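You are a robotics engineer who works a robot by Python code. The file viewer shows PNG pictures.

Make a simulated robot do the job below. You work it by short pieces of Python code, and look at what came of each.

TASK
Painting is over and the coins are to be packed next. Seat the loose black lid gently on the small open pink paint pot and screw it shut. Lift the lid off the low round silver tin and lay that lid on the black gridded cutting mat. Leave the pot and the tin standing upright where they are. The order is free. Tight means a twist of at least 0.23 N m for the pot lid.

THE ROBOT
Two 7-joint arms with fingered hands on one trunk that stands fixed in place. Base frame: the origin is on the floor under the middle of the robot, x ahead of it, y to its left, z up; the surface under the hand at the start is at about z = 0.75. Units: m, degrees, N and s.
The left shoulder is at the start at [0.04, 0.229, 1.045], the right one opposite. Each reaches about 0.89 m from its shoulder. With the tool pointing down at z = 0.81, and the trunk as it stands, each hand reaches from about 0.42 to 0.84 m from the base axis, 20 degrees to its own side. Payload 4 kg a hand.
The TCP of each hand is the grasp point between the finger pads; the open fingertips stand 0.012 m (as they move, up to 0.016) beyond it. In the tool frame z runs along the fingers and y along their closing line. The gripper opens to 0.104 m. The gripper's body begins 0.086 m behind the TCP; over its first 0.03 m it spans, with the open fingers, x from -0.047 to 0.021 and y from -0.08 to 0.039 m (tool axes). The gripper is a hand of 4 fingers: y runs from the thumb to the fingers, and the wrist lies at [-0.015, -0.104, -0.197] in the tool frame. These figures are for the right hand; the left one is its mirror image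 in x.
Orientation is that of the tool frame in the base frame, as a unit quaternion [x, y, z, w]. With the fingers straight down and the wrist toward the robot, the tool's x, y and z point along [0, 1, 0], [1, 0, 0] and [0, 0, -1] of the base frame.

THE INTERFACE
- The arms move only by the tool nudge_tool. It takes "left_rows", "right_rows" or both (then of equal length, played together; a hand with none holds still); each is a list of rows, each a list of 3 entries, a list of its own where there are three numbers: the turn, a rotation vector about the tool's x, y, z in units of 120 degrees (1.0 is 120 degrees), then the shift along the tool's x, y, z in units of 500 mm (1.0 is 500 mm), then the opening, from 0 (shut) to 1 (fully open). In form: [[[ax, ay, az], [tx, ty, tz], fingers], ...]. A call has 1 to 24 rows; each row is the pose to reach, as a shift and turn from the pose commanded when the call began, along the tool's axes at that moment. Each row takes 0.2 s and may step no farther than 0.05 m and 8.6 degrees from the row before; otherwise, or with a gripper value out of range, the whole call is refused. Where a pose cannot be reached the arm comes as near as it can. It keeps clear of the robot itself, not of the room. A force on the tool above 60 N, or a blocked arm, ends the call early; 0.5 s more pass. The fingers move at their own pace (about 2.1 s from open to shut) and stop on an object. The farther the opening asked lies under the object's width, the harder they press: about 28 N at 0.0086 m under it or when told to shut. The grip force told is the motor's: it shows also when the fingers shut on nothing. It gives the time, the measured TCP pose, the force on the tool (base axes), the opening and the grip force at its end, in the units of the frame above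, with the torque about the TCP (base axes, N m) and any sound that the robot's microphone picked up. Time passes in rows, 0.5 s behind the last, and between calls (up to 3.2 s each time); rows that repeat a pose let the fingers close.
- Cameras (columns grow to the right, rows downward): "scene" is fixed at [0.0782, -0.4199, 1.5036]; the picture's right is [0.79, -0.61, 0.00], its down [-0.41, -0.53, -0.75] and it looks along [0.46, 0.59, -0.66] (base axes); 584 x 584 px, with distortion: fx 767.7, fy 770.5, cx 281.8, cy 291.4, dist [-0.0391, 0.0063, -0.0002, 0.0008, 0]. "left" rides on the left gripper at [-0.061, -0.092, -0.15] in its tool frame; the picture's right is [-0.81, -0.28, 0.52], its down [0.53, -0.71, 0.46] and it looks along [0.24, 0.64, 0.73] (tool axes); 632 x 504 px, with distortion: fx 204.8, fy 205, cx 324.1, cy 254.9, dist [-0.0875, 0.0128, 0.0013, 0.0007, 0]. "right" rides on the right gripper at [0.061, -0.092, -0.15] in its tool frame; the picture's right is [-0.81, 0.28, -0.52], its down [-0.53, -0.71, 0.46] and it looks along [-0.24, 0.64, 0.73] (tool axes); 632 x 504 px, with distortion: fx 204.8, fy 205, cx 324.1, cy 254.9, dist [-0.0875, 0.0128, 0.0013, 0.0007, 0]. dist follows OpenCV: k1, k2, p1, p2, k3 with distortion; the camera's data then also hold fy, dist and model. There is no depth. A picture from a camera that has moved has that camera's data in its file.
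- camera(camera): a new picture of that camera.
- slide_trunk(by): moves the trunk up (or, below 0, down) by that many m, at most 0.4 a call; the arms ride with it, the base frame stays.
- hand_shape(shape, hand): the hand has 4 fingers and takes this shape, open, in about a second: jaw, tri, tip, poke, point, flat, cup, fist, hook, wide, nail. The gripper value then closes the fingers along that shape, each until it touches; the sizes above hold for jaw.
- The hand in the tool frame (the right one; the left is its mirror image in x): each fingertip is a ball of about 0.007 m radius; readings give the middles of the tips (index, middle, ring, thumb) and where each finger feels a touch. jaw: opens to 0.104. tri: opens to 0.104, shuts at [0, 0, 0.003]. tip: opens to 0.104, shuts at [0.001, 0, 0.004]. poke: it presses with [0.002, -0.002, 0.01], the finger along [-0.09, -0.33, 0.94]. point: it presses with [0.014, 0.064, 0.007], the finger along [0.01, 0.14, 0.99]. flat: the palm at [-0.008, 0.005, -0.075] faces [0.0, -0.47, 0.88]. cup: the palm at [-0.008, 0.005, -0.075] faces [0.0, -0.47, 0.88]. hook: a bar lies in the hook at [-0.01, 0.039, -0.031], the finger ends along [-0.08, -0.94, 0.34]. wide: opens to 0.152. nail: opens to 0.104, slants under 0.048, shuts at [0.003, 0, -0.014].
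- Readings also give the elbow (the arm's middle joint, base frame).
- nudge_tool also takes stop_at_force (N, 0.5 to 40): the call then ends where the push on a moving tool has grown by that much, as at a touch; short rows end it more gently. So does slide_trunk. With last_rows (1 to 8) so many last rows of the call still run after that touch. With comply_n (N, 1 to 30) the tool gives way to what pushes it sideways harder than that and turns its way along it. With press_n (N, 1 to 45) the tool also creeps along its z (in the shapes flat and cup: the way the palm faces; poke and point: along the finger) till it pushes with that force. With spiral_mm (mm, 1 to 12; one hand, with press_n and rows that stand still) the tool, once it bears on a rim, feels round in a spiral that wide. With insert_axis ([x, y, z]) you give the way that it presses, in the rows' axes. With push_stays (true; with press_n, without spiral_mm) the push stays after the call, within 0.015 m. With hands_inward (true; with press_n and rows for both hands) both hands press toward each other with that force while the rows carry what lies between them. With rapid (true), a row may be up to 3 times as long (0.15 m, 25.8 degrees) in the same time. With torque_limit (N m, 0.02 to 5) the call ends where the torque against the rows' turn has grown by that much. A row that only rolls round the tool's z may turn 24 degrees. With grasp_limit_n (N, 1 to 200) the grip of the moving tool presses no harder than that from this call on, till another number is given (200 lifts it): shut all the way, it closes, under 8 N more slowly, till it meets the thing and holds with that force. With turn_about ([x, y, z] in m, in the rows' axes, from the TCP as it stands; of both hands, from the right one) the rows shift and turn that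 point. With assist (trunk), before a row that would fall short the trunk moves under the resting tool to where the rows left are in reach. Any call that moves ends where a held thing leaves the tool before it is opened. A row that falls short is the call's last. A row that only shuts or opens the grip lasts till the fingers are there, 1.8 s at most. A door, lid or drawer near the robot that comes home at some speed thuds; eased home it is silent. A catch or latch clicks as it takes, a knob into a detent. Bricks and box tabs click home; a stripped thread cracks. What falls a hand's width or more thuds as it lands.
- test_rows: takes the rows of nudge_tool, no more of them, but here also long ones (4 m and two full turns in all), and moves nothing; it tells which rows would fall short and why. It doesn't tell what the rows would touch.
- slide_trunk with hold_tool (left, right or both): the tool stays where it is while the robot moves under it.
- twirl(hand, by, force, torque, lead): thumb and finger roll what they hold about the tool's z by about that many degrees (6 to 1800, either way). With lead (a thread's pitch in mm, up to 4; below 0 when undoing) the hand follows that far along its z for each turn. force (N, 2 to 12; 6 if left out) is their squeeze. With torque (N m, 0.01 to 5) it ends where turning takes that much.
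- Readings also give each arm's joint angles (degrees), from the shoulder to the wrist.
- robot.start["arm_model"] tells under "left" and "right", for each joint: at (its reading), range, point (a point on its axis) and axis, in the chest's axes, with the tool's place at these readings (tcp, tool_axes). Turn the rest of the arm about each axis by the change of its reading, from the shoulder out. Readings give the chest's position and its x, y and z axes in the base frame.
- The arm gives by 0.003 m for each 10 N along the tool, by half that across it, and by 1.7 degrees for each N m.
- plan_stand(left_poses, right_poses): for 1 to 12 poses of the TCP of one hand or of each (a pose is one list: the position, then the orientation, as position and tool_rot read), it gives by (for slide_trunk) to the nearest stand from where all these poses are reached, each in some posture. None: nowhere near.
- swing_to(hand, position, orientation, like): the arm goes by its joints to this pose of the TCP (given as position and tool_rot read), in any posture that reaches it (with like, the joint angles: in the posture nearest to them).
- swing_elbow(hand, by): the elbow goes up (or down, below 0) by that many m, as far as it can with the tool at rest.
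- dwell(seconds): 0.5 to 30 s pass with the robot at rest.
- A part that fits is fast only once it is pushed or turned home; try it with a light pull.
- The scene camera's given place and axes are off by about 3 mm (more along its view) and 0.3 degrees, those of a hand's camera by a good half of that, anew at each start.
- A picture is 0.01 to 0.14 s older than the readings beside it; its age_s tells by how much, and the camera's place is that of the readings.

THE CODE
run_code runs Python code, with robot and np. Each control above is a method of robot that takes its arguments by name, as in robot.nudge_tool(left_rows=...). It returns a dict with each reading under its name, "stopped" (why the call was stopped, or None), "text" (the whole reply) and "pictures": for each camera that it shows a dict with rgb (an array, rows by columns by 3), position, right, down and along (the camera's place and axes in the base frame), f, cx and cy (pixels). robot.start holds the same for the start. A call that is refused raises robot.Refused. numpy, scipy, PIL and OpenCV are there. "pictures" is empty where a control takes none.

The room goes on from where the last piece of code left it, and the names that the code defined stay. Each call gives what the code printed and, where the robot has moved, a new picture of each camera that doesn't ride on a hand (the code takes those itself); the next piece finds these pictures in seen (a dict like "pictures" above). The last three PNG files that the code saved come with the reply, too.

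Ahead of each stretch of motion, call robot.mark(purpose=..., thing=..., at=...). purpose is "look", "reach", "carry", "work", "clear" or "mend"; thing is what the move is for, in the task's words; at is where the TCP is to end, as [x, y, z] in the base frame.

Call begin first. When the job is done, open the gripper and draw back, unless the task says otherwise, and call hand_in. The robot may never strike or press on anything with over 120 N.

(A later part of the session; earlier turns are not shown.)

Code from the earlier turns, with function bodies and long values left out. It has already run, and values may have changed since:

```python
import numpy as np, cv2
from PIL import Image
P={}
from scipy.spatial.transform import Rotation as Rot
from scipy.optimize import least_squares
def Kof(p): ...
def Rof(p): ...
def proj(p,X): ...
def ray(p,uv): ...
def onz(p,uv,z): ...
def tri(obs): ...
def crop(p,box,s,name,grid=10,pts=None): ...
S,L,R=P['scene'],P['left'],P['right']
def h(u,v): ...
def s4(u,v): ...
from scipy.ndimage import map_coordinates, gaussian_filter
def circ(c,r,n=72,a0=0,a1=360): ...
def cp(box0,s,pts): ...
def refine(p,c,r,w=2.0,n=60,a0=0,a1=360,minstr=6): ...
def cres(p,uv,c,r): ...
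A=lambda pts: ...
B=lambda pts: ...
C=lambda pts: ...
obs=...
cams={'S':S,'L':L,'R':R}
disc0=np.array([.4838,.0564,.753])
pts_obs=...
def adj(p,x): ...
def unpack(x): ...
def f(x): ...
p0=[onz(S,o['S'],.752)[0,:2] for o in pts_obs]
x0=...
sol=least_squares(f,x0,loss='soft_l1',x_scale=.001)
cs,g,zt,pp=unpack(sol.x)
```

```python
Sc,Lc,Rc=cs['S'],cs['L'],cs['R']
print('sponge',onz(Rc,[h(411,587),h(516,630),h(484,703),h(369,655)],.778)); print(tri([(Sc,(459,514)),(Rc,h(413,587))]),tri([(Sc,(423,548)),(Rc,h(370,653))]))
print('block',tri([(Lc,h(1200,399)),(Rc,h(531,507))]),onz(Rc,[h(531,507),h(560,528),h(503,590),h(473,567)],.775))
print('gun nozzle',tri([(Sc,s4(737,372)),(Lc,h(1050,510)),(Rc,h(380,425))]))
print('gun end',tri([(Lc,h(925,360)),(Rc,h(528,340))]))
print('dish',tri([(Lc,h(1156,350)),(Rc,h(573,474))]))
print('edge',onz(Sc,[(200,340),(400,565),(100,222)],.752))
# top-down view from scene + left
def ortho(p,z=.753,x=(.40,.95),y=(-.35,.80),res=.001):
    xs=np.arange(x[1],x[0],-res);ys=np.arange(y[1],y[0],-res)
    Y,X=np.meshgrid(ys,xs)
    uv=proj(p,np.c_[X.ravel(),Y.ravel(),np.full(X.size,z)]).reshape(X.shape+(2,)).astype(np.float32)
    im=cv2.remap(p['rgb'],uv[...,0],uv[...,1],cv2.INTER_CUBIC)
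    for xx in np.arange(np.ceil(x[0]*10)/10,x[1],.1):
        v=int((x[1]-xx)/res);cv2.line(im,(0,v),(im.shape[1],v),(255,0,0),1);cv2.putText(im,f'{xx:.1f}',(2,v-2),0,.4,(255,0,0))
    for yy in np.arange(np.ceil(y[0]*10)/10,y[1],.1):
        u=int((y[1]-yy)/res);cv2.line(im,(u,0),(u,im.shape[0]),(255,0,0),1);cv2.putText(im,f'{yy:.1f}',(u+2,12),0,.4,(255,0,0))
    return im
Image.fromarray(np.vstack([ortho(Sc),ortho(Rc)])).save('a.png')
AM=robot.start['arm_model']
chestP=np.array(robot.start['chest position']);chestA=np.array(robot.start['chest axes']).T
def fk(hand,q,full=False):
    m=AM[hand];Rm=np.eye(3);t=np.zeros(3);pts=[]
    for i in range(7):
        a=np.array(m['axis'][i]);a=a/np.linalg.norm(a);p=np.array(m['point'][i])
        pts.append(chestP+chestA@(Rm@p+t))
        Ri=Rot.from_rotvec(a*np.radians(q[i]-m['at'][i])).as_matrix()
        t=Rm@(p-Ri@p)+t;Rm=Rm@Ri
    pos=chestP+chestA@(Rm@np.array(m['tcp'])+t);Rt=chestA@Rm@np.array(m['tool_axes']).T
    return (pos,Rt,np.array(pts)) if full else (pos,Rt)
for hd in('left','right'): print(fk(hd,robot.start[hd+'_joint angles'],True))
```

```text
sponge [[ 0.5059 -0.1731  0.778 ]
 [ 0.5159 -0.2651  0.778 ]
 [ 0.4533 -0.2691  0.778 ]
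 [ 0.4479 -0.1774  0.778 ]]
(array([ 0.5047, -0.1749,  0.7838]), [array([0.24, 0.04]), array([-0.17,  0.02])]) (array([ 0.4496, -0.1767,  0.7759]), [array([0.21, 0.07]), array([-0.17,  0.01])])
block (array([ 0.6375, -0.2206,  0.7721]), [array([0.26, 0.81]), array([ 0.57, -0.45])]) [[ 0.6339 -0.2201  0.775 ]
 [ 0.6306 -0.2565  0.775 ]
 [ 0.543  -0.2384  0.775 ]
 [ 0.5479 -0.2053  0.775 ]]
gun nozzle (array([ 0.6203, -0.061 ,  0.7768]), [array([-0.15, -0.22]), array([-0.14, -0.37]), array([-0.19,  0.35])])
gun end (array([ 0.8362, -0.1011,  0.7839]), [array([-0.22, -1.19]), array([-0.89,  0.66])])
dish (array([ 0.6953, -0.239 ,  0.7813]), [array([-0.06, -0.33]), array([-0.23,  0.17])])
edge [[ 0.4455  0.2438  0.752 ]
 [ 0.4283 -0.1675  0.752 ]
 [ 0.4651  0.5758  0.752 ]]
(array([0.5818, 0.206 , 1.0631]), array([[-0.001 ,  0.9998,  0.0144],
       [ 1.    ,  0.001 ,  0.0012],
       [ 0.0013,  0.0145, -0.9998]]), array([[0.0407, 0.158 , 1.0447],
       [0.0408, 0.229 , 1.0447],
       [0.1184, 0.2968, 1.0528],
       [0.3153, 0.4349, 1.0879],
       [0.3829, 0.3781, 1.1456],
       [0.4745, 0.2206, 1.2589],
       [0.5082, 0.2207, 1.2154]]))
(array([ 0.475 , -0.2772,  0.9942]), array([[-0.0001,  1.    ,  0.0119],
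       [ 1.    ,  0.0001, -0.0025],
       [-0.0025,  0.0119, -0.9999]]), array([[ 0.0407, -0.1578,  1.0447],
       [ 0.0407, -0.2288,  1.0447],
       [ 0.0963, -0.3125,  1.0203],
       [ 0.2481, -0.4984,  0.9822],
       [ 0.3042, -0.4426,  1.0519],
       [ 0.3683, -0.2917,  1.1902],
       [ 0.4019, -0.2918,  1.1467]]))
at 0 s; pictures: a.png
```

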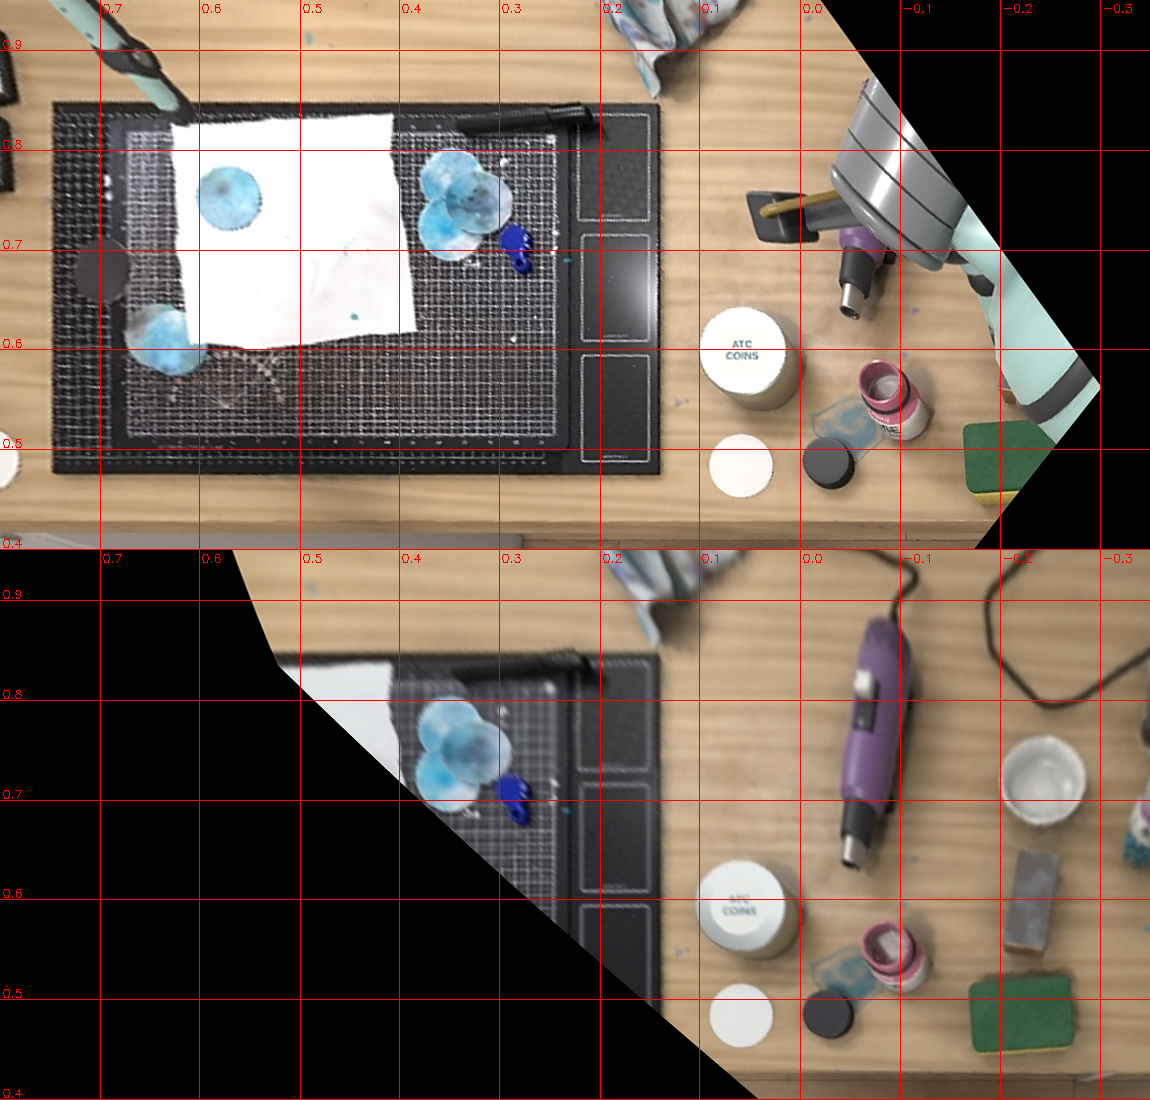

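```python
def Rdown(psi):
    a=np.radians(psi); y=np.array([np.cos(a),np.sin(a),0]); z=np.array([0,0,-1.]); return Rot.from_matrix(np.c_[np.cross(y,z),y,z])
def Rside(al,th,roll=0):
    a,t=np.radians([al,th]); z=np.array([np.cos(t)*np.cos(a),np.cos(t)*np.sin(a),-np.sin(t)]); y=np.array([-np.sin(a),np.cos(a),0])
    return Rot.from_matrix(np.c_[np.cross(y,z),y,z])*Rot.from_euler('z',roll,degrees=True)
ST={}
def upd(r):
    for k,v in r.items():
        if k not in('pictures','text'): ST[k]=v
    return r
upd(robot.start)
def pose(hd): return np.array(ST[hd+'_position'],float),Rot.from_quat(ST[hd+'_tool_rot'])
def row(base,p,Rr,o):
    p0,R0=base
    return [[float(v) for v in (R0.inv()*Rr).as_rotvec(degrees=True)/120],[float(v) for v in R0.inv().apply(np.array(p)-p0)/.5],float(o)]
def ik(hd,p,Rr,q0,dz=0):
    lo,hi=np.array(AM[hd]['range']).T
    def f(q):
        pp,Rt=fk(hd,q)
        return np.r_[(pp+[0.013,0,dz-.008]-p)*1000,(Rot.from_matrix(Rt).inv()*Rr).as_rotvec(degrees=True)*3,(q-q0)*.01,np.maximum(0,np.abs(q-(lo+hi)/2)-((hi-lo)/2-20))*.05]
    s=least_squares(f,np.clip(q0,lo+.1,hi-.1),bounds=(lo,hi))
    return s.x,np.linalg.norm(s.fun[:6])
pot=np.array([.5339,-.104]);lid=np.array([.485,-.0307]);tin=np.array([.5803,.0396])
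q=np.array(ST['right_joint angles'])
for psi in list(range(0,211,30)):
    q,e=ik('right',np.r_[pot,.81],Rdown(psi),q);print('R',psi,q.round(0),round(e,1),fk('right',q,True)[2][3])
q=np.array(ST['left_joint angles'])
for al in(-30,-45,-60,-75):
    q,e=ik('left',np.r_[pot,.775],Rside(al,32),q);print('L',al,q.round(0),round(e,1),fk('left',q,True)[2][3])
bl,br=pose('left'),pose('right')
print(robot.test_rows(left_rows=[row(bl,np.r_[tin,.86],Rdown(-20),1),row(bl,np.r_[tin,.785],Rdown(-20),1),row(bl,np.r_[tin,.83],Rdown(-20),1),row(bl,[.572,.30,.83],Rdown(-20),1),row(bl,[.572,.30,.765],Rdown(-20),1),row(bl,[.572,.30,.85],Rdown(-20),1),row(bl,[.48,-.02,.84],Rside(-55,32),1),row(bl,np.r_[pot,.775],Rside(-55,32),1)])['text'])
print(robot.test_rows(right_rows=[row(br,np.r_[lid,.86],Rdown(90),1),row(br,np.r_[lid,.767],Rdown(90),1),row(br,np.r_[lid,.85],Rdown(90),1),row(br,np.r_[pot,.85],Rdown(150),1),row(br,np.r_[pot,.812],Rdown(150),1),row(br,np.r_[pot,.812],Rdown(175),1),row(br,np.r_[pot,.812],Rdown(90),1),row(br,np.r_[pot,.812],Rdown(30),1)])['text'])
```

```text
R 0 [ 62.  34. -62. 118.  38. -97.  67.] 0.0 [ 0.3118 -0.4018  0.9176]
R 30 [ 61.  41. -60. 116.  53. -78.  35.] 0.0 [ 0.291  -0.4348  0.9242]
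R 60 [ 60.  41. -55. 107.  74. -72.  -4.] 0.0 [ 0.2892 -0.4357  0.9221]
R 90 [ 61.  35. -53.  94.  92. -82. -41.] 0.0 [ 0.3089 -0.4079  0.9199]
R 120 [ 68.  28. -58.  79. 102. -96. -71.] 0.0 [ 0.3387 -0.3706  0.9413]
R 150 [  85.   23.  -86.   67.  121. -100. -104.] 0.0 [ 0.3681 -0.337   1.018 ]
R 180 [ 100.   12. -117.   60.  136. -102. -138.] 0.0 [ 0.3803 -0.2753  1.0907]
R 210 [ 104.    6. -123.   63.  129. -105. -163.] 0.0 [ 0.38   -0.2419  1.1105]
L -30 [  34.   -3.  -68.  101.  -33. -101.  138.] 0.0 [0.2439 0.1828 0.7687]
L -45 [ 35.   6. -67. 109. -23. -88. 132.] 0.0 [0.2505 0.2362 0.7699]
L -60 [ 38.  14. -66. 113. -11. -74. 127.] 0.0 [0.2599 0.2876 0.7837]
L -75 [ 43.  22. -67. 112.   4. -57. 119.] 0.0 [0.2739 0.3319 0.8109]
every row is in reach
left fingertips at the last pose, as now bent (base frame): [[0.583, -0.073, 0.779], [0.579, -0.066, 0.764], [0.573, -0.055, 0.752], [0.485, -0.137, 0.775]]
every row is in reach
right fingertips at the last pose, as now bent (base frame): [[0.579, -0.07, 0.81], [0.589, -0.085, 0.809], [0.597, -0.099, 0.813], [0.481, -0.134, 0.811]]
at 0 s; pictures: scene
```

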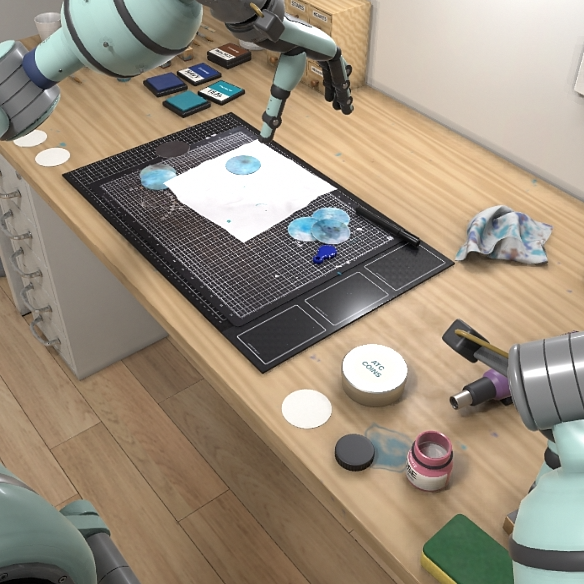

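```python
from scipy.interpolate import CubicSpline, PchipInterpolator
from scipy.spatial.transform import RotationSpline, Slerp
def plan(hd,wps,o0,n=None,vmax=.035,wmax=7.0,base=None):
    """wps: list of (p,R,opening); smooth path through them, eased in and out"""
    base=base or pose(hd)
    Ps=np.array([base[0]]+[w[0] for w in wps],float);Rs=Rot.concatenate([base[1]]+[w[1] for w in wps]);Os=np.array([o0]+[w[2] for w in wps],float)
    d=np.maximum(np.linalg.norm(np.diff(Ps,axis=0),axis=1)/vmax,np.degrees((Rs[:-1].inv()*Rs[1:]).magnitude())/wmax)+1e-3
    s=np.r_[0,np.cumsum(d)]
    fp=PchipInterpolator(s,Ps) if len(s)>2 else (lambda t:Ps[0]+np.outer(t/s[-1],Ps[1]-Ps[0]))
    fr=Slerp(s,Rs)
    n=n or int(np.ceil(s[-1]))+2
    v=np.minimum(1,np.minimum(np.arange(n)+.7,np.arange(n)[::-1]+.5)/2.2); t=np.minimum(np.cumsum(v)/v.sum()*s[-1],s[-1])
    return [(p,fr(tt),np.interp(tt,s,Os)) for p,tt in zip(fp(t),t)],base
def rows_of(pl): 
    path,base=pl; return [row(base,*w) for w in path]
def show(r,hs=('left','right')):
    print('t',r['clock'],'stopped',r['stopped'])
    for hd in hs:
        Rm=Rot.from_quat(r[hd+'_tool_rot']).as_matrix()
        print(hd,r[hd+'_position'],'psi %.1f'%np.degrees(np.arctan2(Rm[1,1],Rm[0,1])),'z',Rm[:,2],'F',r[hd+'_ft_force'],'M',r[hd+'_moment'],'gap',r[hd+'_finger_gap'],'grip',r[hd+'_finger_force'])
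        print('   tips',r[hd+'_fingertips'],'q',r[hd+'_joint angles'],'elb',r[hd+'_elbow'])
    known=('clock','stopped','text','pictures','trunk travel left (down, up)','chest position','chest axes')
    suff=('position','tool_rot','ft_force','moment','finger_gap','finger_force','shape','fingertips','joint angles','elbow')
    for k,v in r.items():
        if k not in known and not any(k==hh+'_'+s for hh in('left','right') for s in suff): print('  ',k,v)
def go(**kw):
    r=upd(robot.nudge_tool(**kw)); return r
# hand camera corrections (found at the start), kept in the camera's own frame
CORR={}
for c,k in(('left','L'),('right','R'),('scene','S')):
    R0=Rof(cams[k]);R1=Rof(cs[k]);CORR[c]=(R1@R0.T,R0@(cs[k]['position']-cams[k]['position']))
def fix(c,p):
    q=dict(p);R0=Rof(p);R1=CORR[c][0]@R0;q['position']=p['position']+R0.T@CORR[c][1];q['right'],q['down'],q['along']=R1;q['raw']=p;q['name']=c;return q
def snap(c): return fix(c,robot.camera(camera=c)['pictures'][c])
def around(p,X,half,s,name=None,pts=None):
    u,v=proj(p,X)[0]; return crop(p,(int(u-half),int(v-half),int(u+half),int(v+half)),s,name,pts=pts)
robot.mark(purpose='reach',thing='lid of the low round silver tin',at=[.5803,.0396,.785])
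r=upd(robot.hand_shape(shape='tri',hand='left'));print(r['text'])
pl=plan('left',[(np.r_[tin,.835],Rdown(-20),1)],1)
r=go(left_rows=rows_of(pl));show(r,['left'])
L1=snap('left');S1=snap('scene')
Image.fromarray(L1['rgb']).resize((1264,1008),Image.LANCZOS).save('a.png')
around(L1,np.r_[tin,.775],70,7,'b.png',pts=[(proj(L1,circ(*g[k])),(0,255,0)) for k in g]);
```

```text
clock: 0.9
left_position: [0.5947, 0.2049, 1.054]
left_tool_rot: [0.707, 0.708, 0.0, -0.001]
left_ft_force: [0.9, -0.5, 0.2]
left_moment: [0.0, -0.02, 0.02]
left_finger_gap: 0.102
left_finger_force: 0.0
left_shape: tri
left_fingertips: [[-0.0096, 0.0578, 0.0031], [0.009, 0.0589, 0.0032], [0.0254, -0.0084, -0.0505], [-0.0003, -0.0591, 0.0022]]
left_joint angles: [95.8, 41.1, -61.0, 97.0, 67.1, -99.1, 48.0]
left_elbow: [0.3143, 0.4379, 1.0896]
right_position: [0.4882, -0.2778, 0.9867]
right_tool_rot: [0.707, 0.707, -0.002, 0.001]
right_ft_force: [0.1, 0.4, -0.2]
right_moment: [-0.02, 0.01, 0.01]
right_finger_gap: 0.1039
right_finger_force: 0.1
right_shape: jaw
right_fingertips: [[0.0061, 0.0581, 0.0027], [-0.011, 0.0589, 0.0041], [-0.0283, 0.0594, 0.0006], [0.0005, -0.0585, 0.0018]]
right_joint angles: [66.2, 54.1, -31.0, 124.1, 64.7, -109.1, 48.0]
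right_elbow: [0.2493, -0.4998, 0.9793]
trunk travel left (down, up): [-0.25, 0.257]
chest position: [0.0149, 0.0001, 1.0444]
chest axes: [[0.9999, -0.0002, -0.0136], [0.0002, 1.0, 0.0], [0.0136, 0.0, 0.9999]]
t 3.4 stopped None
left [0.5825, 0.0398, 0.8346] psi -20.0 z [ 0.0039 -0.0021 -1.    ] F [0.0, 0.4, -0.7] M [0.0, -0.01, 0.03] gap 0.102 grip 0.0
   tips [[-0.0096, 0.0578, 0.0031], [0.009, 0.0589, 0.0032], [0.0248, -0.0068, -0.0557], [-0.0003, -0.0604, 0.002]] q [76.2, 29.5, -72.5, 103.9, 51.1, -78.9, 51.0] elb [0.3435, 0.3718, 0.9757]
   left joints allow a turn about the tool's z of [130.0, -150.0]
at 3 s; pictures: scene, a.png, b.png
```

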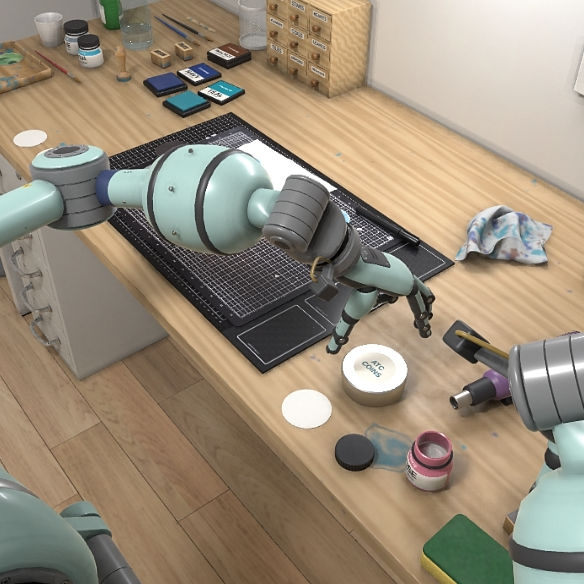

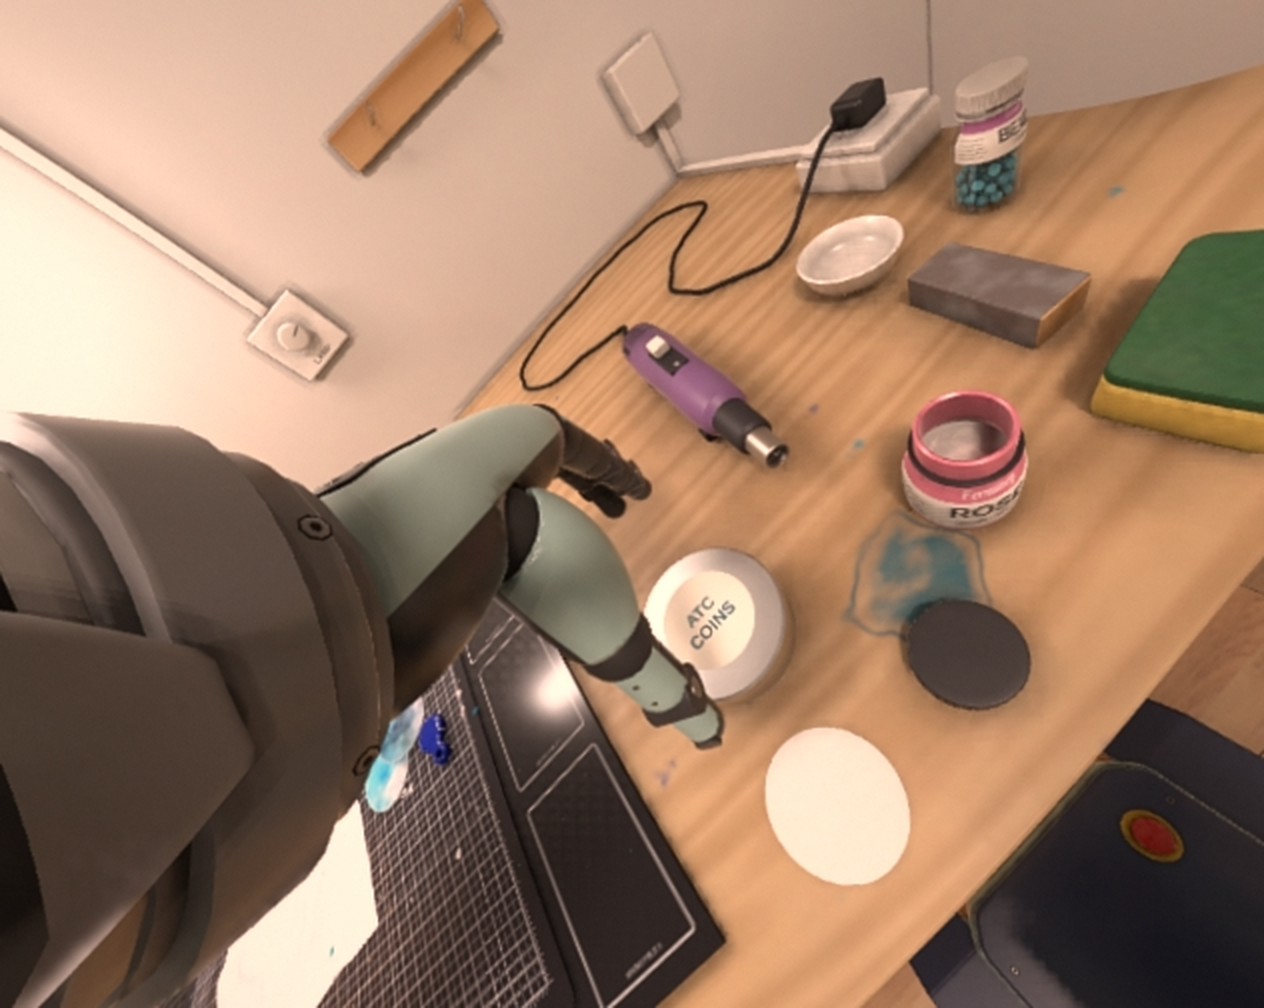

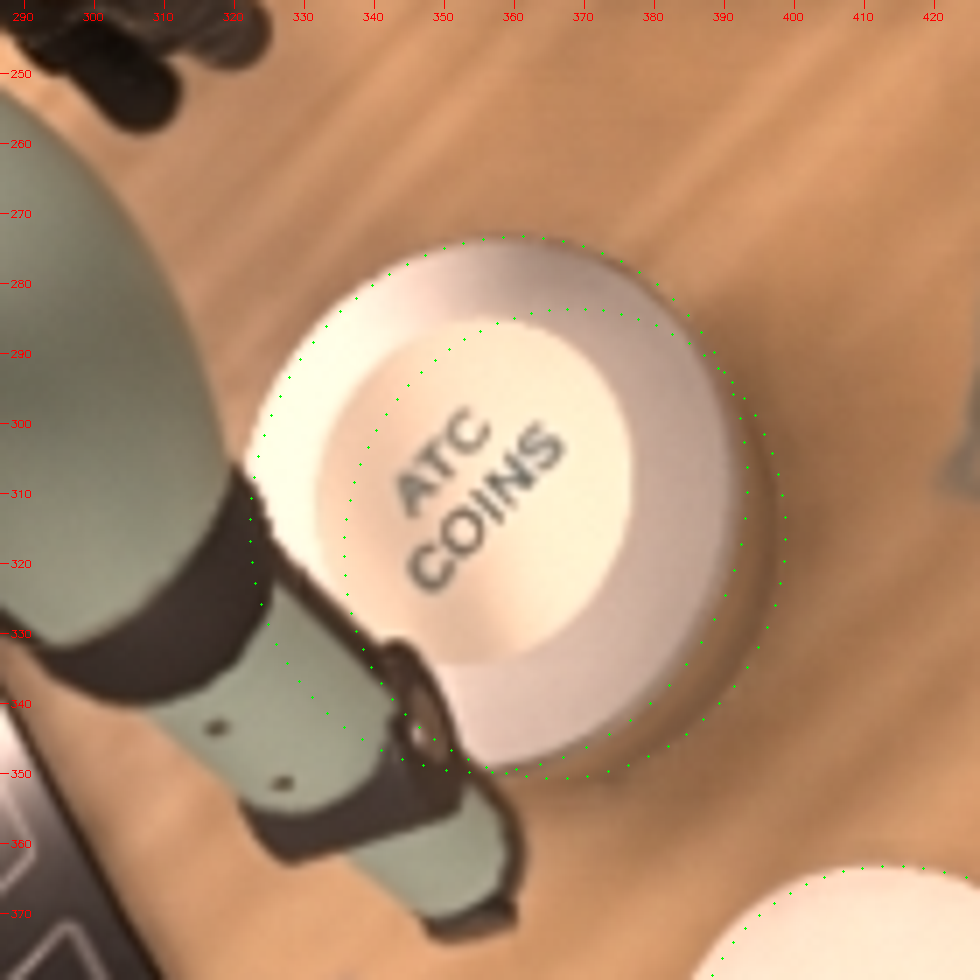

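```python
def stretch(im,lo,hi): return np.clip((im.astype(float)-lo)/(hi-lo)*255,0,255).astype(np.uint8)
a=crop(S1,(335,340,415,412),12,None); b=crop(Sc,(335,340,415,412),12,None)
Image.fromarray(np.hstack([stretch(a,50,170),stretch(b,50,170)])).save('a.png')
crop(L1,(415,185,535,365),6,'b.png',pts=[(proj(L1,circ(*g[k])),(0,255,0)) for k in g])
# profile of the tin's side, facing the scene camera
az=np.degrees(np.arctan2(*(Sc['position'][:2]-tin)[::-1]))
for z in np.arange(.784,.748,-.0015):
    uv=proj(Sc,circ(np.r_[tin,z],.0415,40,az-35,az+35))
    print(round(z,4),[round(map_coordinates(im['rgb'].astype(float).mean(2),[uv[:,1],uv[:,0]],order=1).mean(),1) for im in(Sc,S1)])
```

```text
0.784 [np.float64(253.1), np.float64(253.0)]
0.7825 [np.float64(230.4), np.float64(229.7)]
0.781 [np.float64(186.8), np.float64(185.7)]
0.7795 [np.float64(155.7), np.float64(154.2)]
0.778 [np.float64(122.6), np.float64(120.8)]
0.7765 [np.float64(110.6), np.float64(108.6)]
0.775 [np.float64(109.4), np.float64(107.8)]
0.7735 [np.float64(107.8), np.float64(106.2)]
0.772 [np.float64(106.1), np.float64(104.6)]
0.7705 [np.float64(102.6), np.float64(101.1)]
0.769 [np.float64(97.7), np.float64(96.6)]
0.7675 [np.float64(94.7), np.float64(93.6)]
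0.766 [np.float64(92.1), np.float64(91.2)]
0.7645 [np.float64(89.4), np.float64(88.4)]
0.763 [np.float64(86.8), np.float64(85.7)]
0.7615 [np.float64(84.1), np.float64(83.3)]
0.76 [np.float64(81.7), np.float64(81.2)]
0.7585 [np.float64(79.8), np.float64(79.2)]
0.757 [np.float64(77.6), np.float64(77.0)]
0.7555 [np.float64(72.7), np.float64(72.2)]
0.754 [np.float64(71.3), np.float64(70.8)]
0.7525 [np.float64(83.1), np.float64(82.7)]
0.751 [np.float64(94.5), np.float64(94.3)]
0.7495 [np.float64(99.3), np.float64(99.1)]
0.748 [np.float64(102.0), np.float64(101.7)]
at 3 s; pictures: a.png, b.png
```

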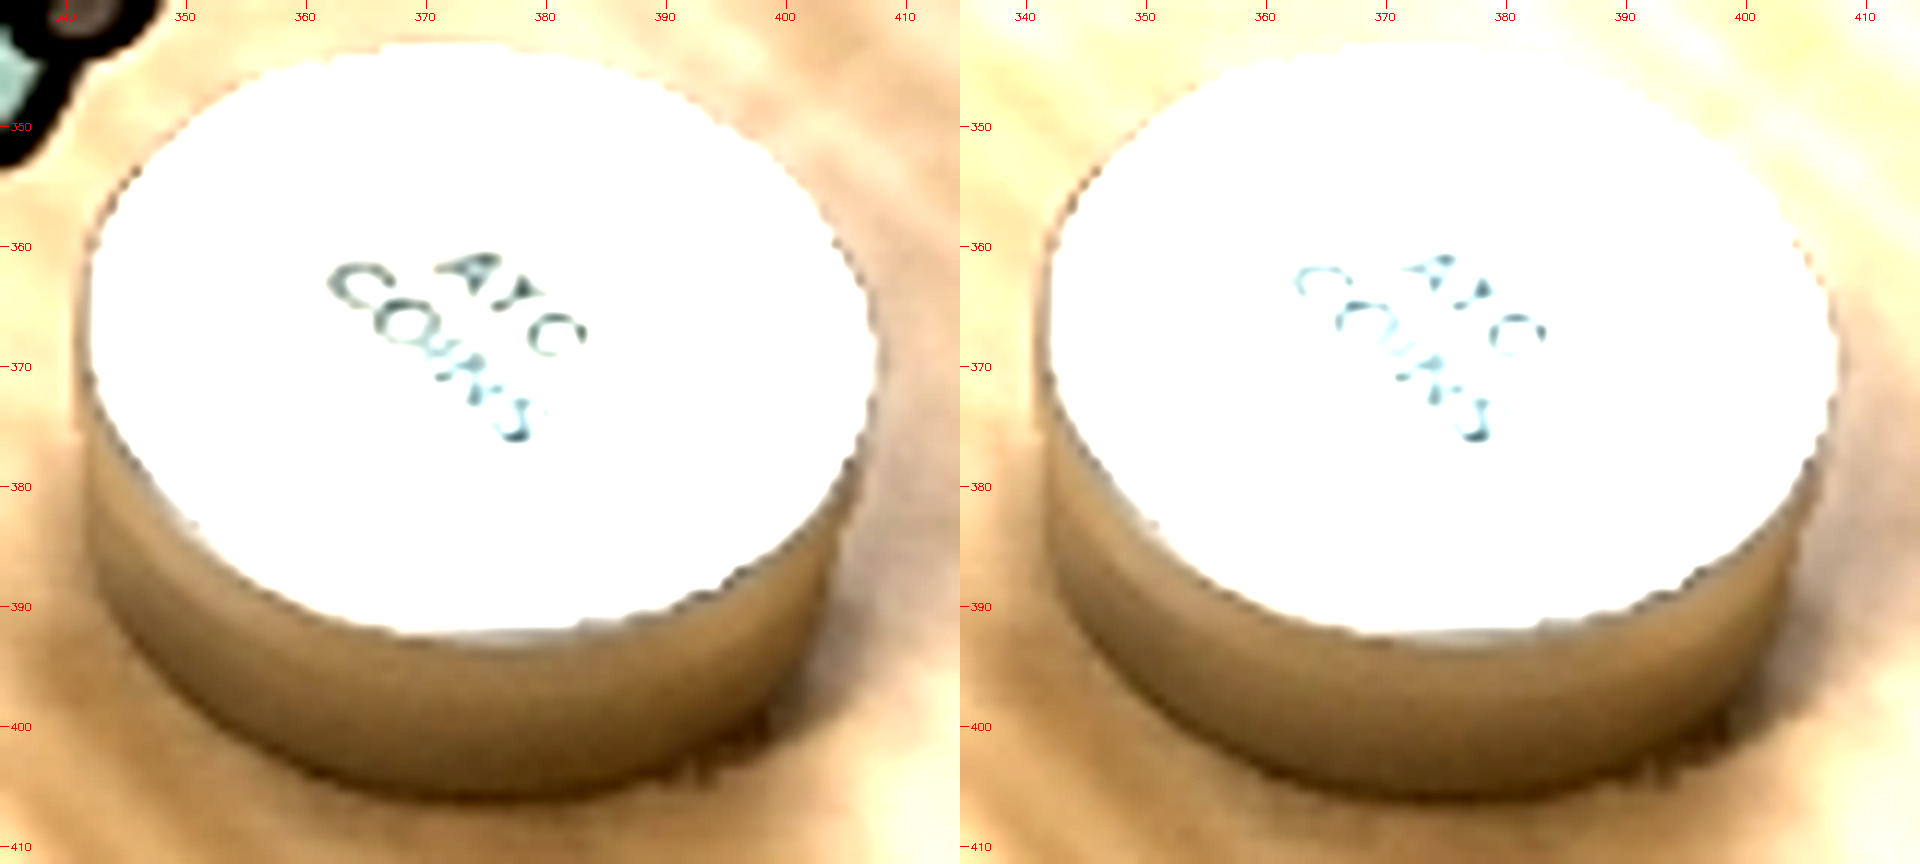

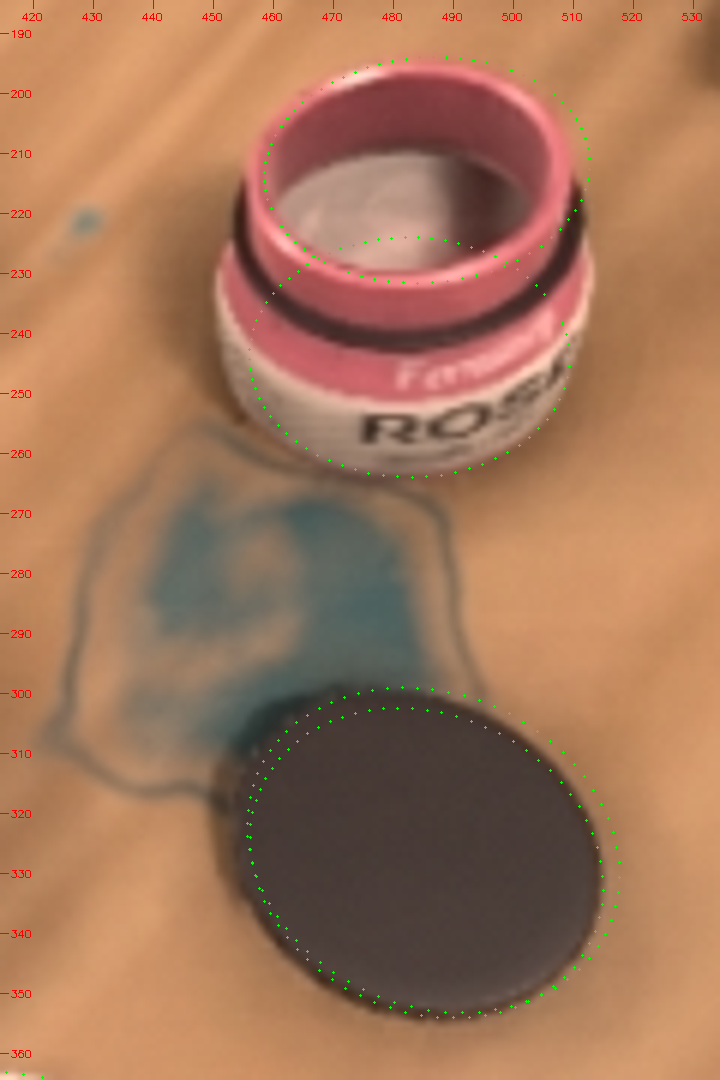

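```python
IM={'S':(S,'scene'),'L':(L,'left'),'R':(R,'right'),'L1':(L1['raw'],'left')}
D=lambda pts:cp((415,185),6,pts)
obs['pot_top']['L1']=D([(248,175),(275,115),(340,75),(420,62),(500,80),(555,120),(572,175),(545,235),(480,275),(400,286),(320,272),(265,230)])
obs['pot_bot']['L1']=D([(300,457),(350,472),(410,477),(470,468),(520,447)])
obs['lid_top']['L1']=refine(L1,np.array([.4868,-.0305,.763]),.023,w=3,a0=140,a1=330,n=16)
obs['tin_top']['L1']=refine(L1,np.array([.581,.0405,.7815]),.0415,w=2,a0=-170,a1=50,n=20)
obs['disc']['L1']=refine(L1,np.array([.486,.060,.753]),.0316,w=3.5)
pts_obs[1]['L1']=h(725,941);pts_obs[2]['L1']=D([(86,222)])[0];pts_obs[3]['L1']=D([(50,740)])[0];pts_obs[7]['L1']=h(814,409)
def adj2(p,xc,xi):
    q=dict(p);R0=Rof(p);R1=Rot.from_rotvec(xc[3:]+xi[3:]).as_matrix()@R0
    q['position']=p['position']+R0.T@(xc[:3]+xi[:3]);q['right'],q['down'],q['along']=R1;return q
CN=['scene','left','right']
def bundle(y0):
    ks=list(IM);n=len(ks)
    def unp(x):
        xc=x[:18].reshape(3,6);xi=x[18:18+6*n].reshape(n,6);y=x[18+6*n:]
        _,g,zt,pp=unpack(np.r_[np.zeros(18),y])
        return {k:adj2(IM[k][0],xc[CN.index(IM[k][1])],xi[i]) for i,k in enumerate(ks)},g,zt,pp,xc,xi,y
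    def f(x):
        cs,g,zt,pp,xc,xi,y=unp(x);r=[]
        for k in obs:
            for c,uv in obs[k].items(): r.append(cres(cs[c],uv,*g[k])/.4*(0.45 if k=='disc' else 1))
        for j,(o,q) in enumerate(zip(pts_obs,pp)):
            for c,uv in o.items(): r.append((proj(cs[c],[q[0],q[1],zt+(.002 if j in(0,1,4,5) else 0)])[0]-uv)/.6)
        r=np.concatenate(r);r=np.sign(r)*np.sqrt(2*(np.sqrt(1+r*r)-1)+1e-12);r=[r]
        for i,(sp,sr) in enumerate([(.003,.3),(.0017,.17),(.0017,.17)]): r+=[xc[i,:3]/sp,xc[i,3:]/np.radians(sr)]
        for i,k in enumerate(ks):
            sc=.05 if IM[k][1]=='scene' else 1
            r+=[xi[i,:3]/(.0004*sc),xi[i,3:]/np.radians(.1*sc)]
        r.append([(y[4]-y[5]-.001)/.001,(y[10]-y[9]-.0005)/.0005])
        return np.concatenate(r)
    s=least_squares(f,np.r_[np.zeros(18+6*n),y0],x_scale=.001,max_nfev=40)
    return s,unp(s.x)
s2,(cs2,g,zt,pp,xc,xi,ybest)=bundle(sol.x[18:])
print(s2.cost,len(s2.fun),zt);print(xc);print(xi)
for k in g: print(k,g[k])
crop(cs2['L1'],(315,185,535,445),5,'b.png',pts=[(proj(cs2['L1'],circ(*g[k])),(0,255,0)) for k in g]);
```

```text
80.82797548049176 510 0.7529334266957208
[[ 0.0007 -0.      0.0003 -0.0032  0.0005 -0.0033]
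 [ 0.0012 -0.0002  0.0001  0.0025  0.0028 -0.0038]
 [ 0.0005 -0.0016  0.0005  0.0013  0.0006 -0.0002]]
[[ 0.     -0.      0.     -0.      0.     -0.    ]
 [-0.0001  0.0001  0.0002  0.0008  0.0019 -0.0011]
 [ 0.     -0.0001  0.      0.0005  0.0002 -0.0001]
 [ 0.0002 -0.0001 -0.0002  0.0001 -0.0009 -0.0002]]
tin_top (array([0.5816, 0.0396, 0.7821]), np.float64(0.04161311776784999))
tin_bot (array([0.5816, 0.0396, 0.7529]), np.float64(0.03998545608191877))
lid_top (array([ 0.4862, -0.0307,  0.7636]), np.float64(0.023203238059629285))
lid_bot (array([ 0.4862, -0.0307,  0.7529]), np.float64(0.023138976633023074))
pot_top (array([ 0.5351, -0.1039,  0.8077]), np.float64(0.02026137609376573))
pot_bot (array([ 0.5351, -0.1039,  0.7529]), np.float64(0.02463852940669259))
disc (array([0.4862, 0.059 , 0.7539]), np.float64(0.03154302002481922))
at 3 s; pictures: b.png
```

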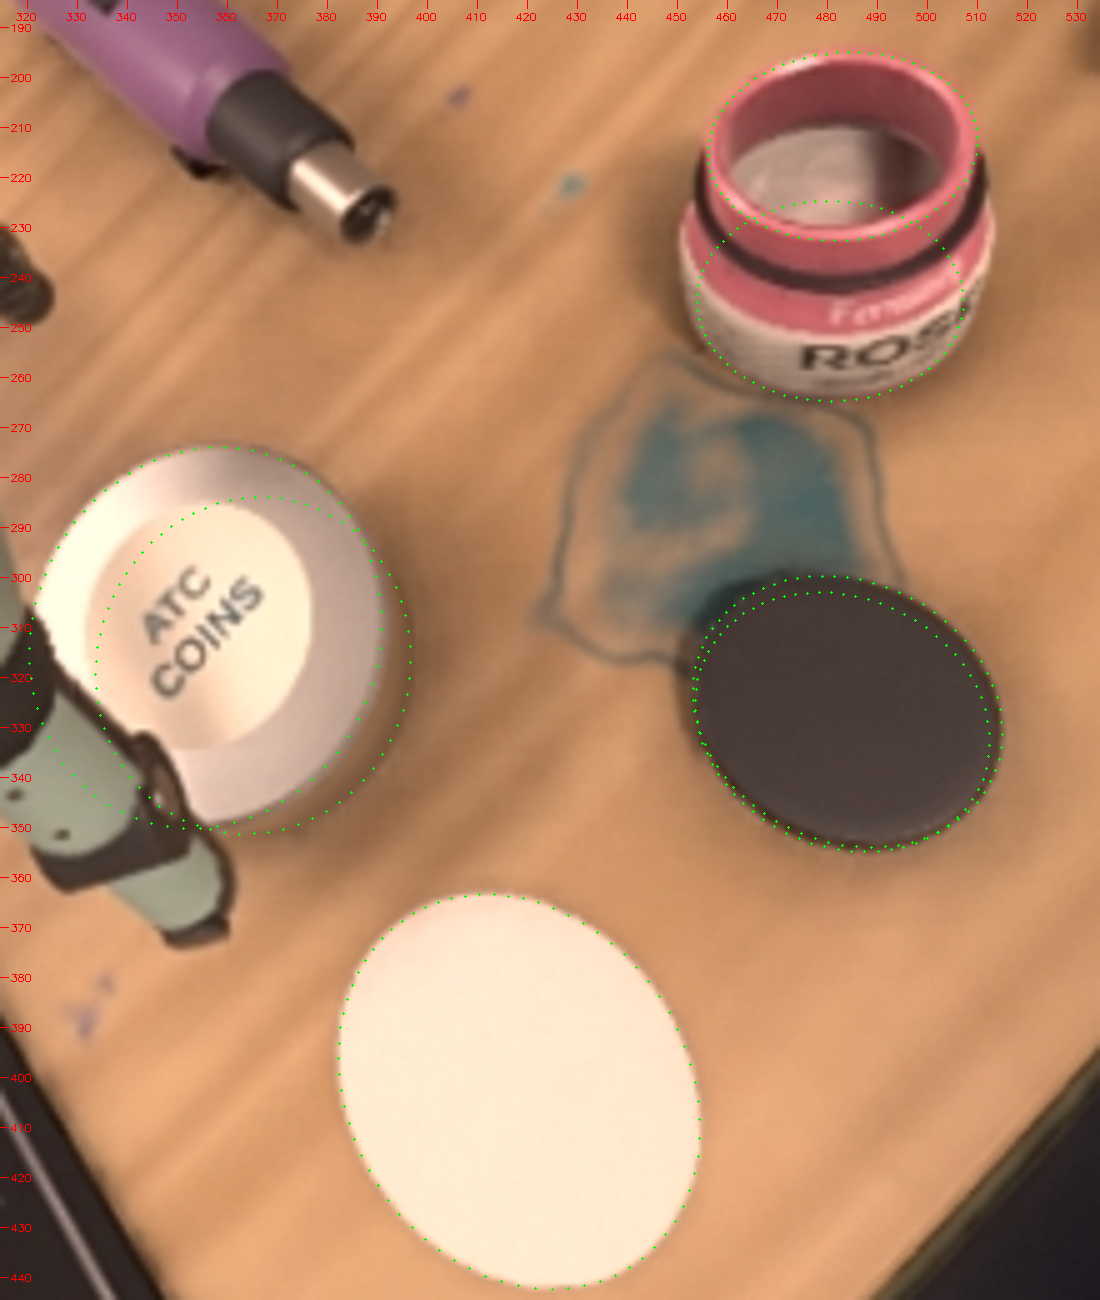

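```python
def setcorr(xc):
    for i,c in enumerate(CN): CORR[c]=(Rot.from_rotvec(xc[i,3:]).as_matrix(),xc[i,:3].copy())
setcorr(xc)
tin=g['tin_top'][0][:2].copy();lid=g['lid_top'][0][:2].copy();pot=g['pot_top'][0][:2].copy()
pl=plan('left',[(np.r_[tin,.783],Rdown(-20),1)],1,vmax=.02)
rows=rows_of(pl)
r=go(left_rows=rows);show(r,['left'])
L2=snap('left');S2=snap('scene')
around(S2,np.r_[tin,.78],70,7,'a.png')
around(L2,np.r_[tin,.78],80,6,'b.png',pts=[(proj(L2,circ(*g['tin_top'])),(0,255,0))]);
```

```text
t 5.4 stopped None
left [0.579, 0.0408, 0.7848] psi -20.0 z [-0.0039  0.0021 -1.    ] F [-0.9, -0.5, 0.5] M [0.0, -0.04, 0.0] gap 0.102 grip 0.1
   tips [[-0.0096, 0.0578, 0.0031], [0.009, 0.0589, 0.0032], [0.0248, -0.0068, -0.0557], [-0.0003, -0.0604, 0.002]] q [71.2, 29.8, -74.5, 103.3, 46.3, -75.4, 51.5] elb [0.3394, 0.3731, 0.9479]
   left joints allow a turn about the tool's z of [130.0, -150.0]
at 5 s; pictures: scene, a.png, b.png
```

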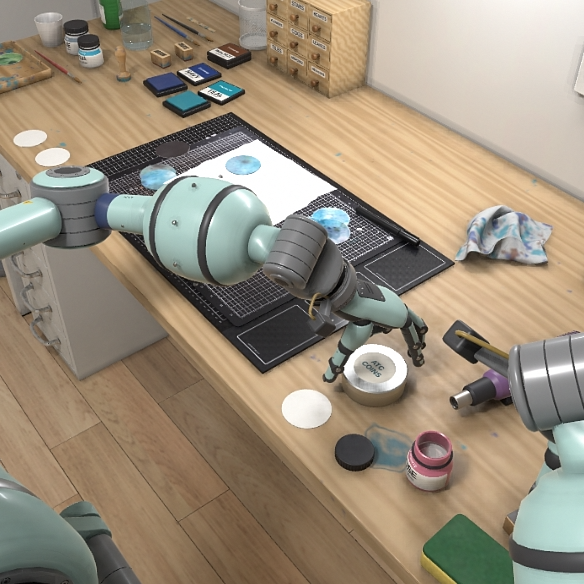

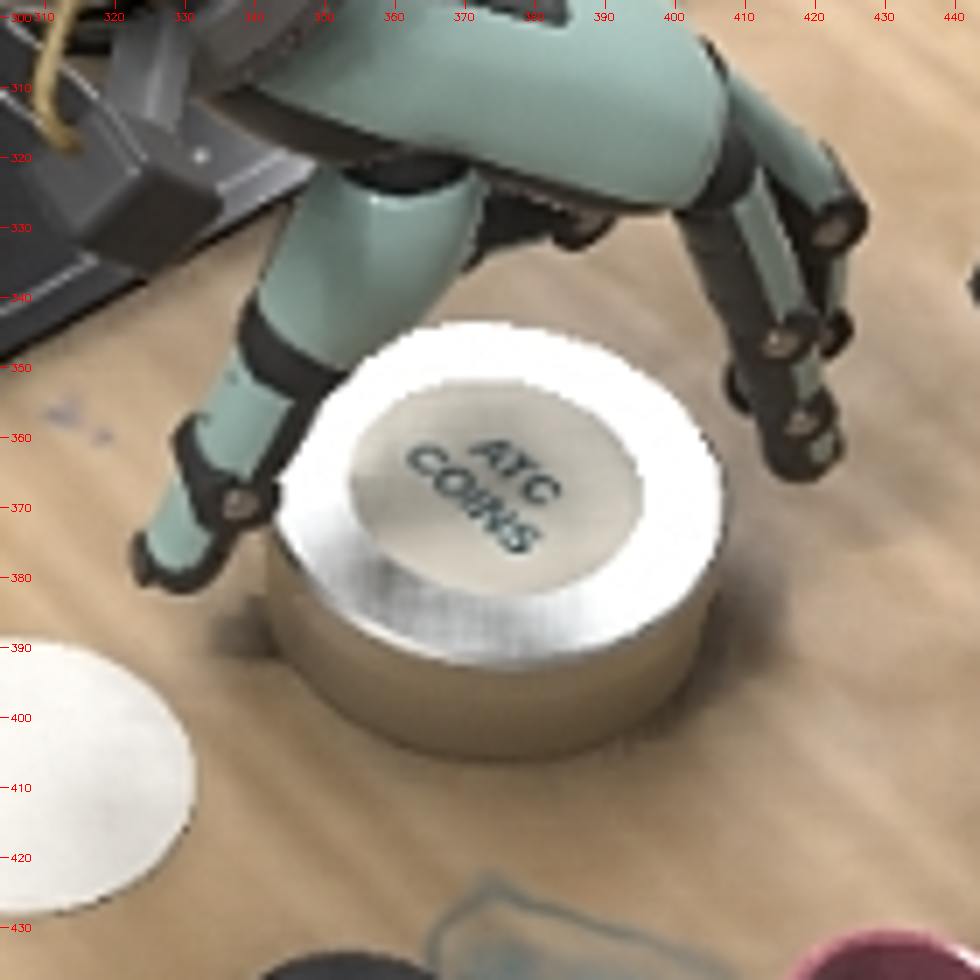

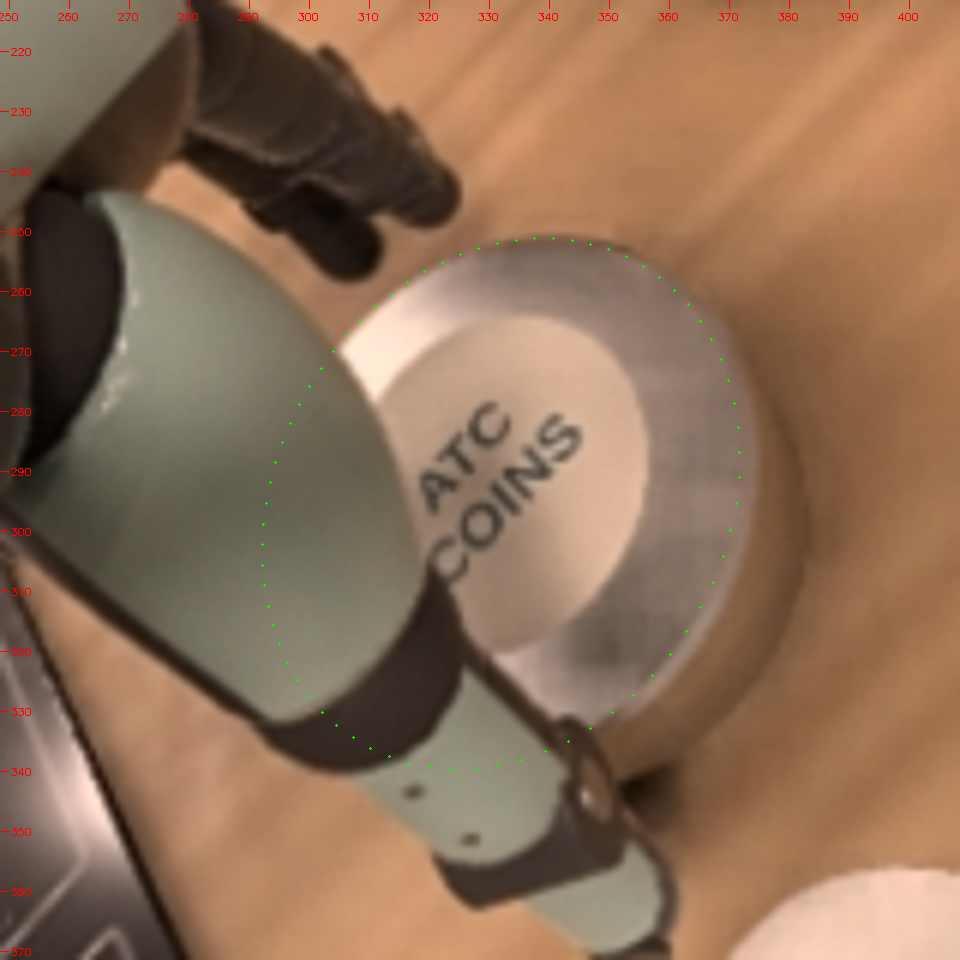

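```python
r=robot.camera(camera='left');print(r['text']);print(r.keys())
L2b=fix('left',r['pictures']['left']);print(L2['raw']['position'],L2b['raw']['position'],L2['raw']['along'],L2b['raw']['along'],L1['raw']['position'],L1['raw']['along'])
for p in(L2,L2b):
    for k in('tin_top','disc','pot_top'):
        c,rr=g[k]
        uv=refine(p,c,rr,w=3.5,**(dict(a0=-170,a1=30,n=30) if k=='tin_top' else {}))
        s=least_squares(lambda x:cres(p,uv,np.r_[x[:2],c[2]],x[2]),np.r_[c[:2],rr],loss='soft_l1',f_scale=.3)
        print(k,s.x,len(uv))
around(L2b,np.r_[tin,.78],80,6,'b.png',pts=[(proj(L2b,circ(*g['tin_top'])),(0,255,0))]);
```

```text
taken
dict_keys(['stopped', 'text', 'taken', 'pictures'])
[0.4723 0.0151 0.9355] [0.4723 0.0151 0.9355] [ 0.6856  0.0106 -0.7279] [ 0.6856  0.0106 -0.7279] [0.4744 0.0144 0.986 ] [ 0.6911  0.0094 -0.7227]
tin_top [0.5797 0.0387 0.0424] 26
disc [0.4854 0.0582 0.0314] 60
pot_top [ 0.5348 -0.1033  0.0189] 55
tin_top [0.5797 0.0389 0.0424] 27
disc [0.4854 0.0582 0.0314] 60
pot_top [ 0.5348 -0.1033  0.0189] 56
at 5 s; pictures: b.png
```

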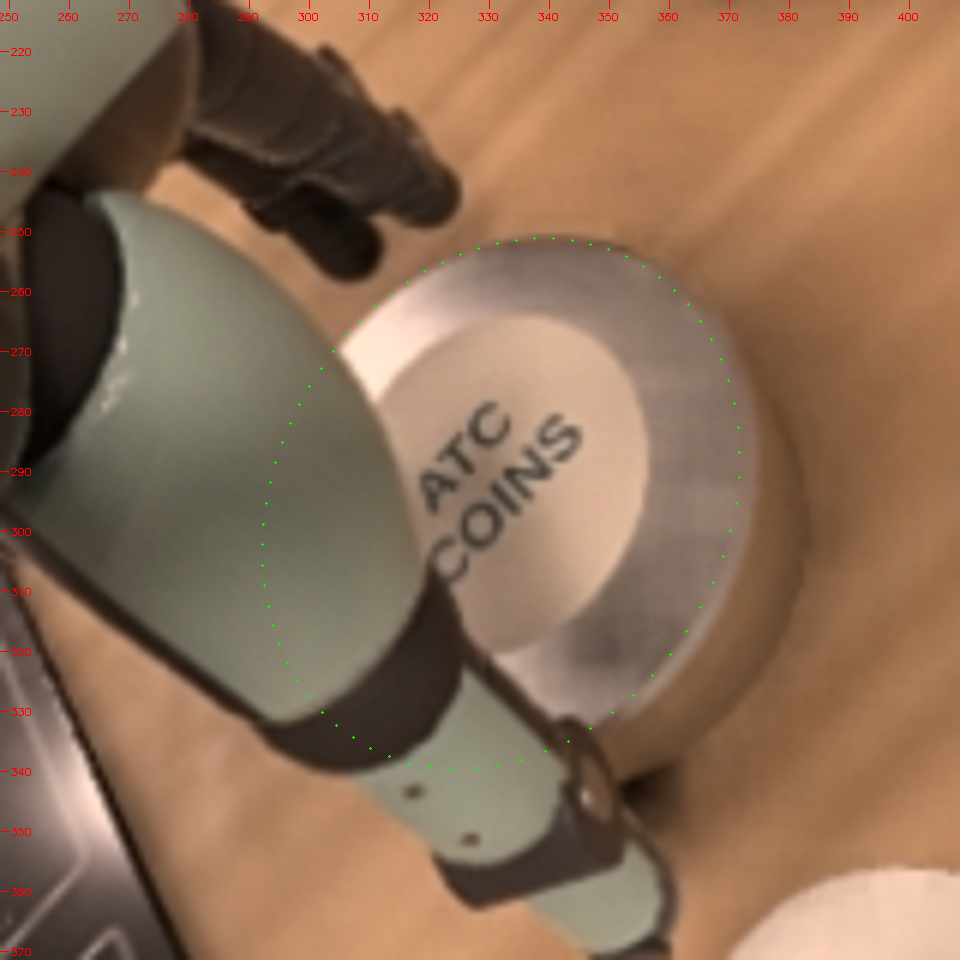

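```python
b=pose('left');tgt=np.array([.5804,.0394,.7828])
rows=[row(b,tgt,Rdown(-20),.9),row(b,tgt,Rdown(-20),.68),row(b,tgt,Rdown(-20),.68)]
r=go(left_rows=rows,grasp_limit_n=10);show(r,['left'])
L3=snap('left');S3=snap('scene')
around(S3,np.r_[tin,.78],70,7,'a.png')
around(L3,np.r_[tin,.78],80,6,'b.png',pts=[(proj(L3,circ(*g['tin_top'])),(0,255,0))]);
```

```text
t 7.3 stopped None
left [0.5797, 0.0398, 0.7839] psi -20.0 z [ 0.0023 -0.0033 -1.    ] F [-0.2, 0.0, 0.1] M [-0.02, -0.03, 0.01] gap 0.0846 grip 9.7
   tips [[-0.0094, 0.0467, 0.0042], [0.0087, 0.0464, 0.0037], [0.0253, -0.0062, -0.0626], [-0.0001, -0.0498, 0.0025]] q [71.0, 29.7, -74.5, 103.2, 45.7, -74.9, 51.7] elb [0.3382, 0.3746, 0.9467]
   left_mean force [-0.28, 0.12, 0.33]
   left_touch [[-0.0093, 0.0424, 0.0066], [0.0068, 0.0432, 0.0059], None, [-0.0014, -0.0442, 0.0036]]
   right_mean force [-0.05, -0.02, 0.34]
   left joints allow a turn about the tool's z of [130.0, -150.0]
at 7 s; pictures: scene, a.png, b.png
```

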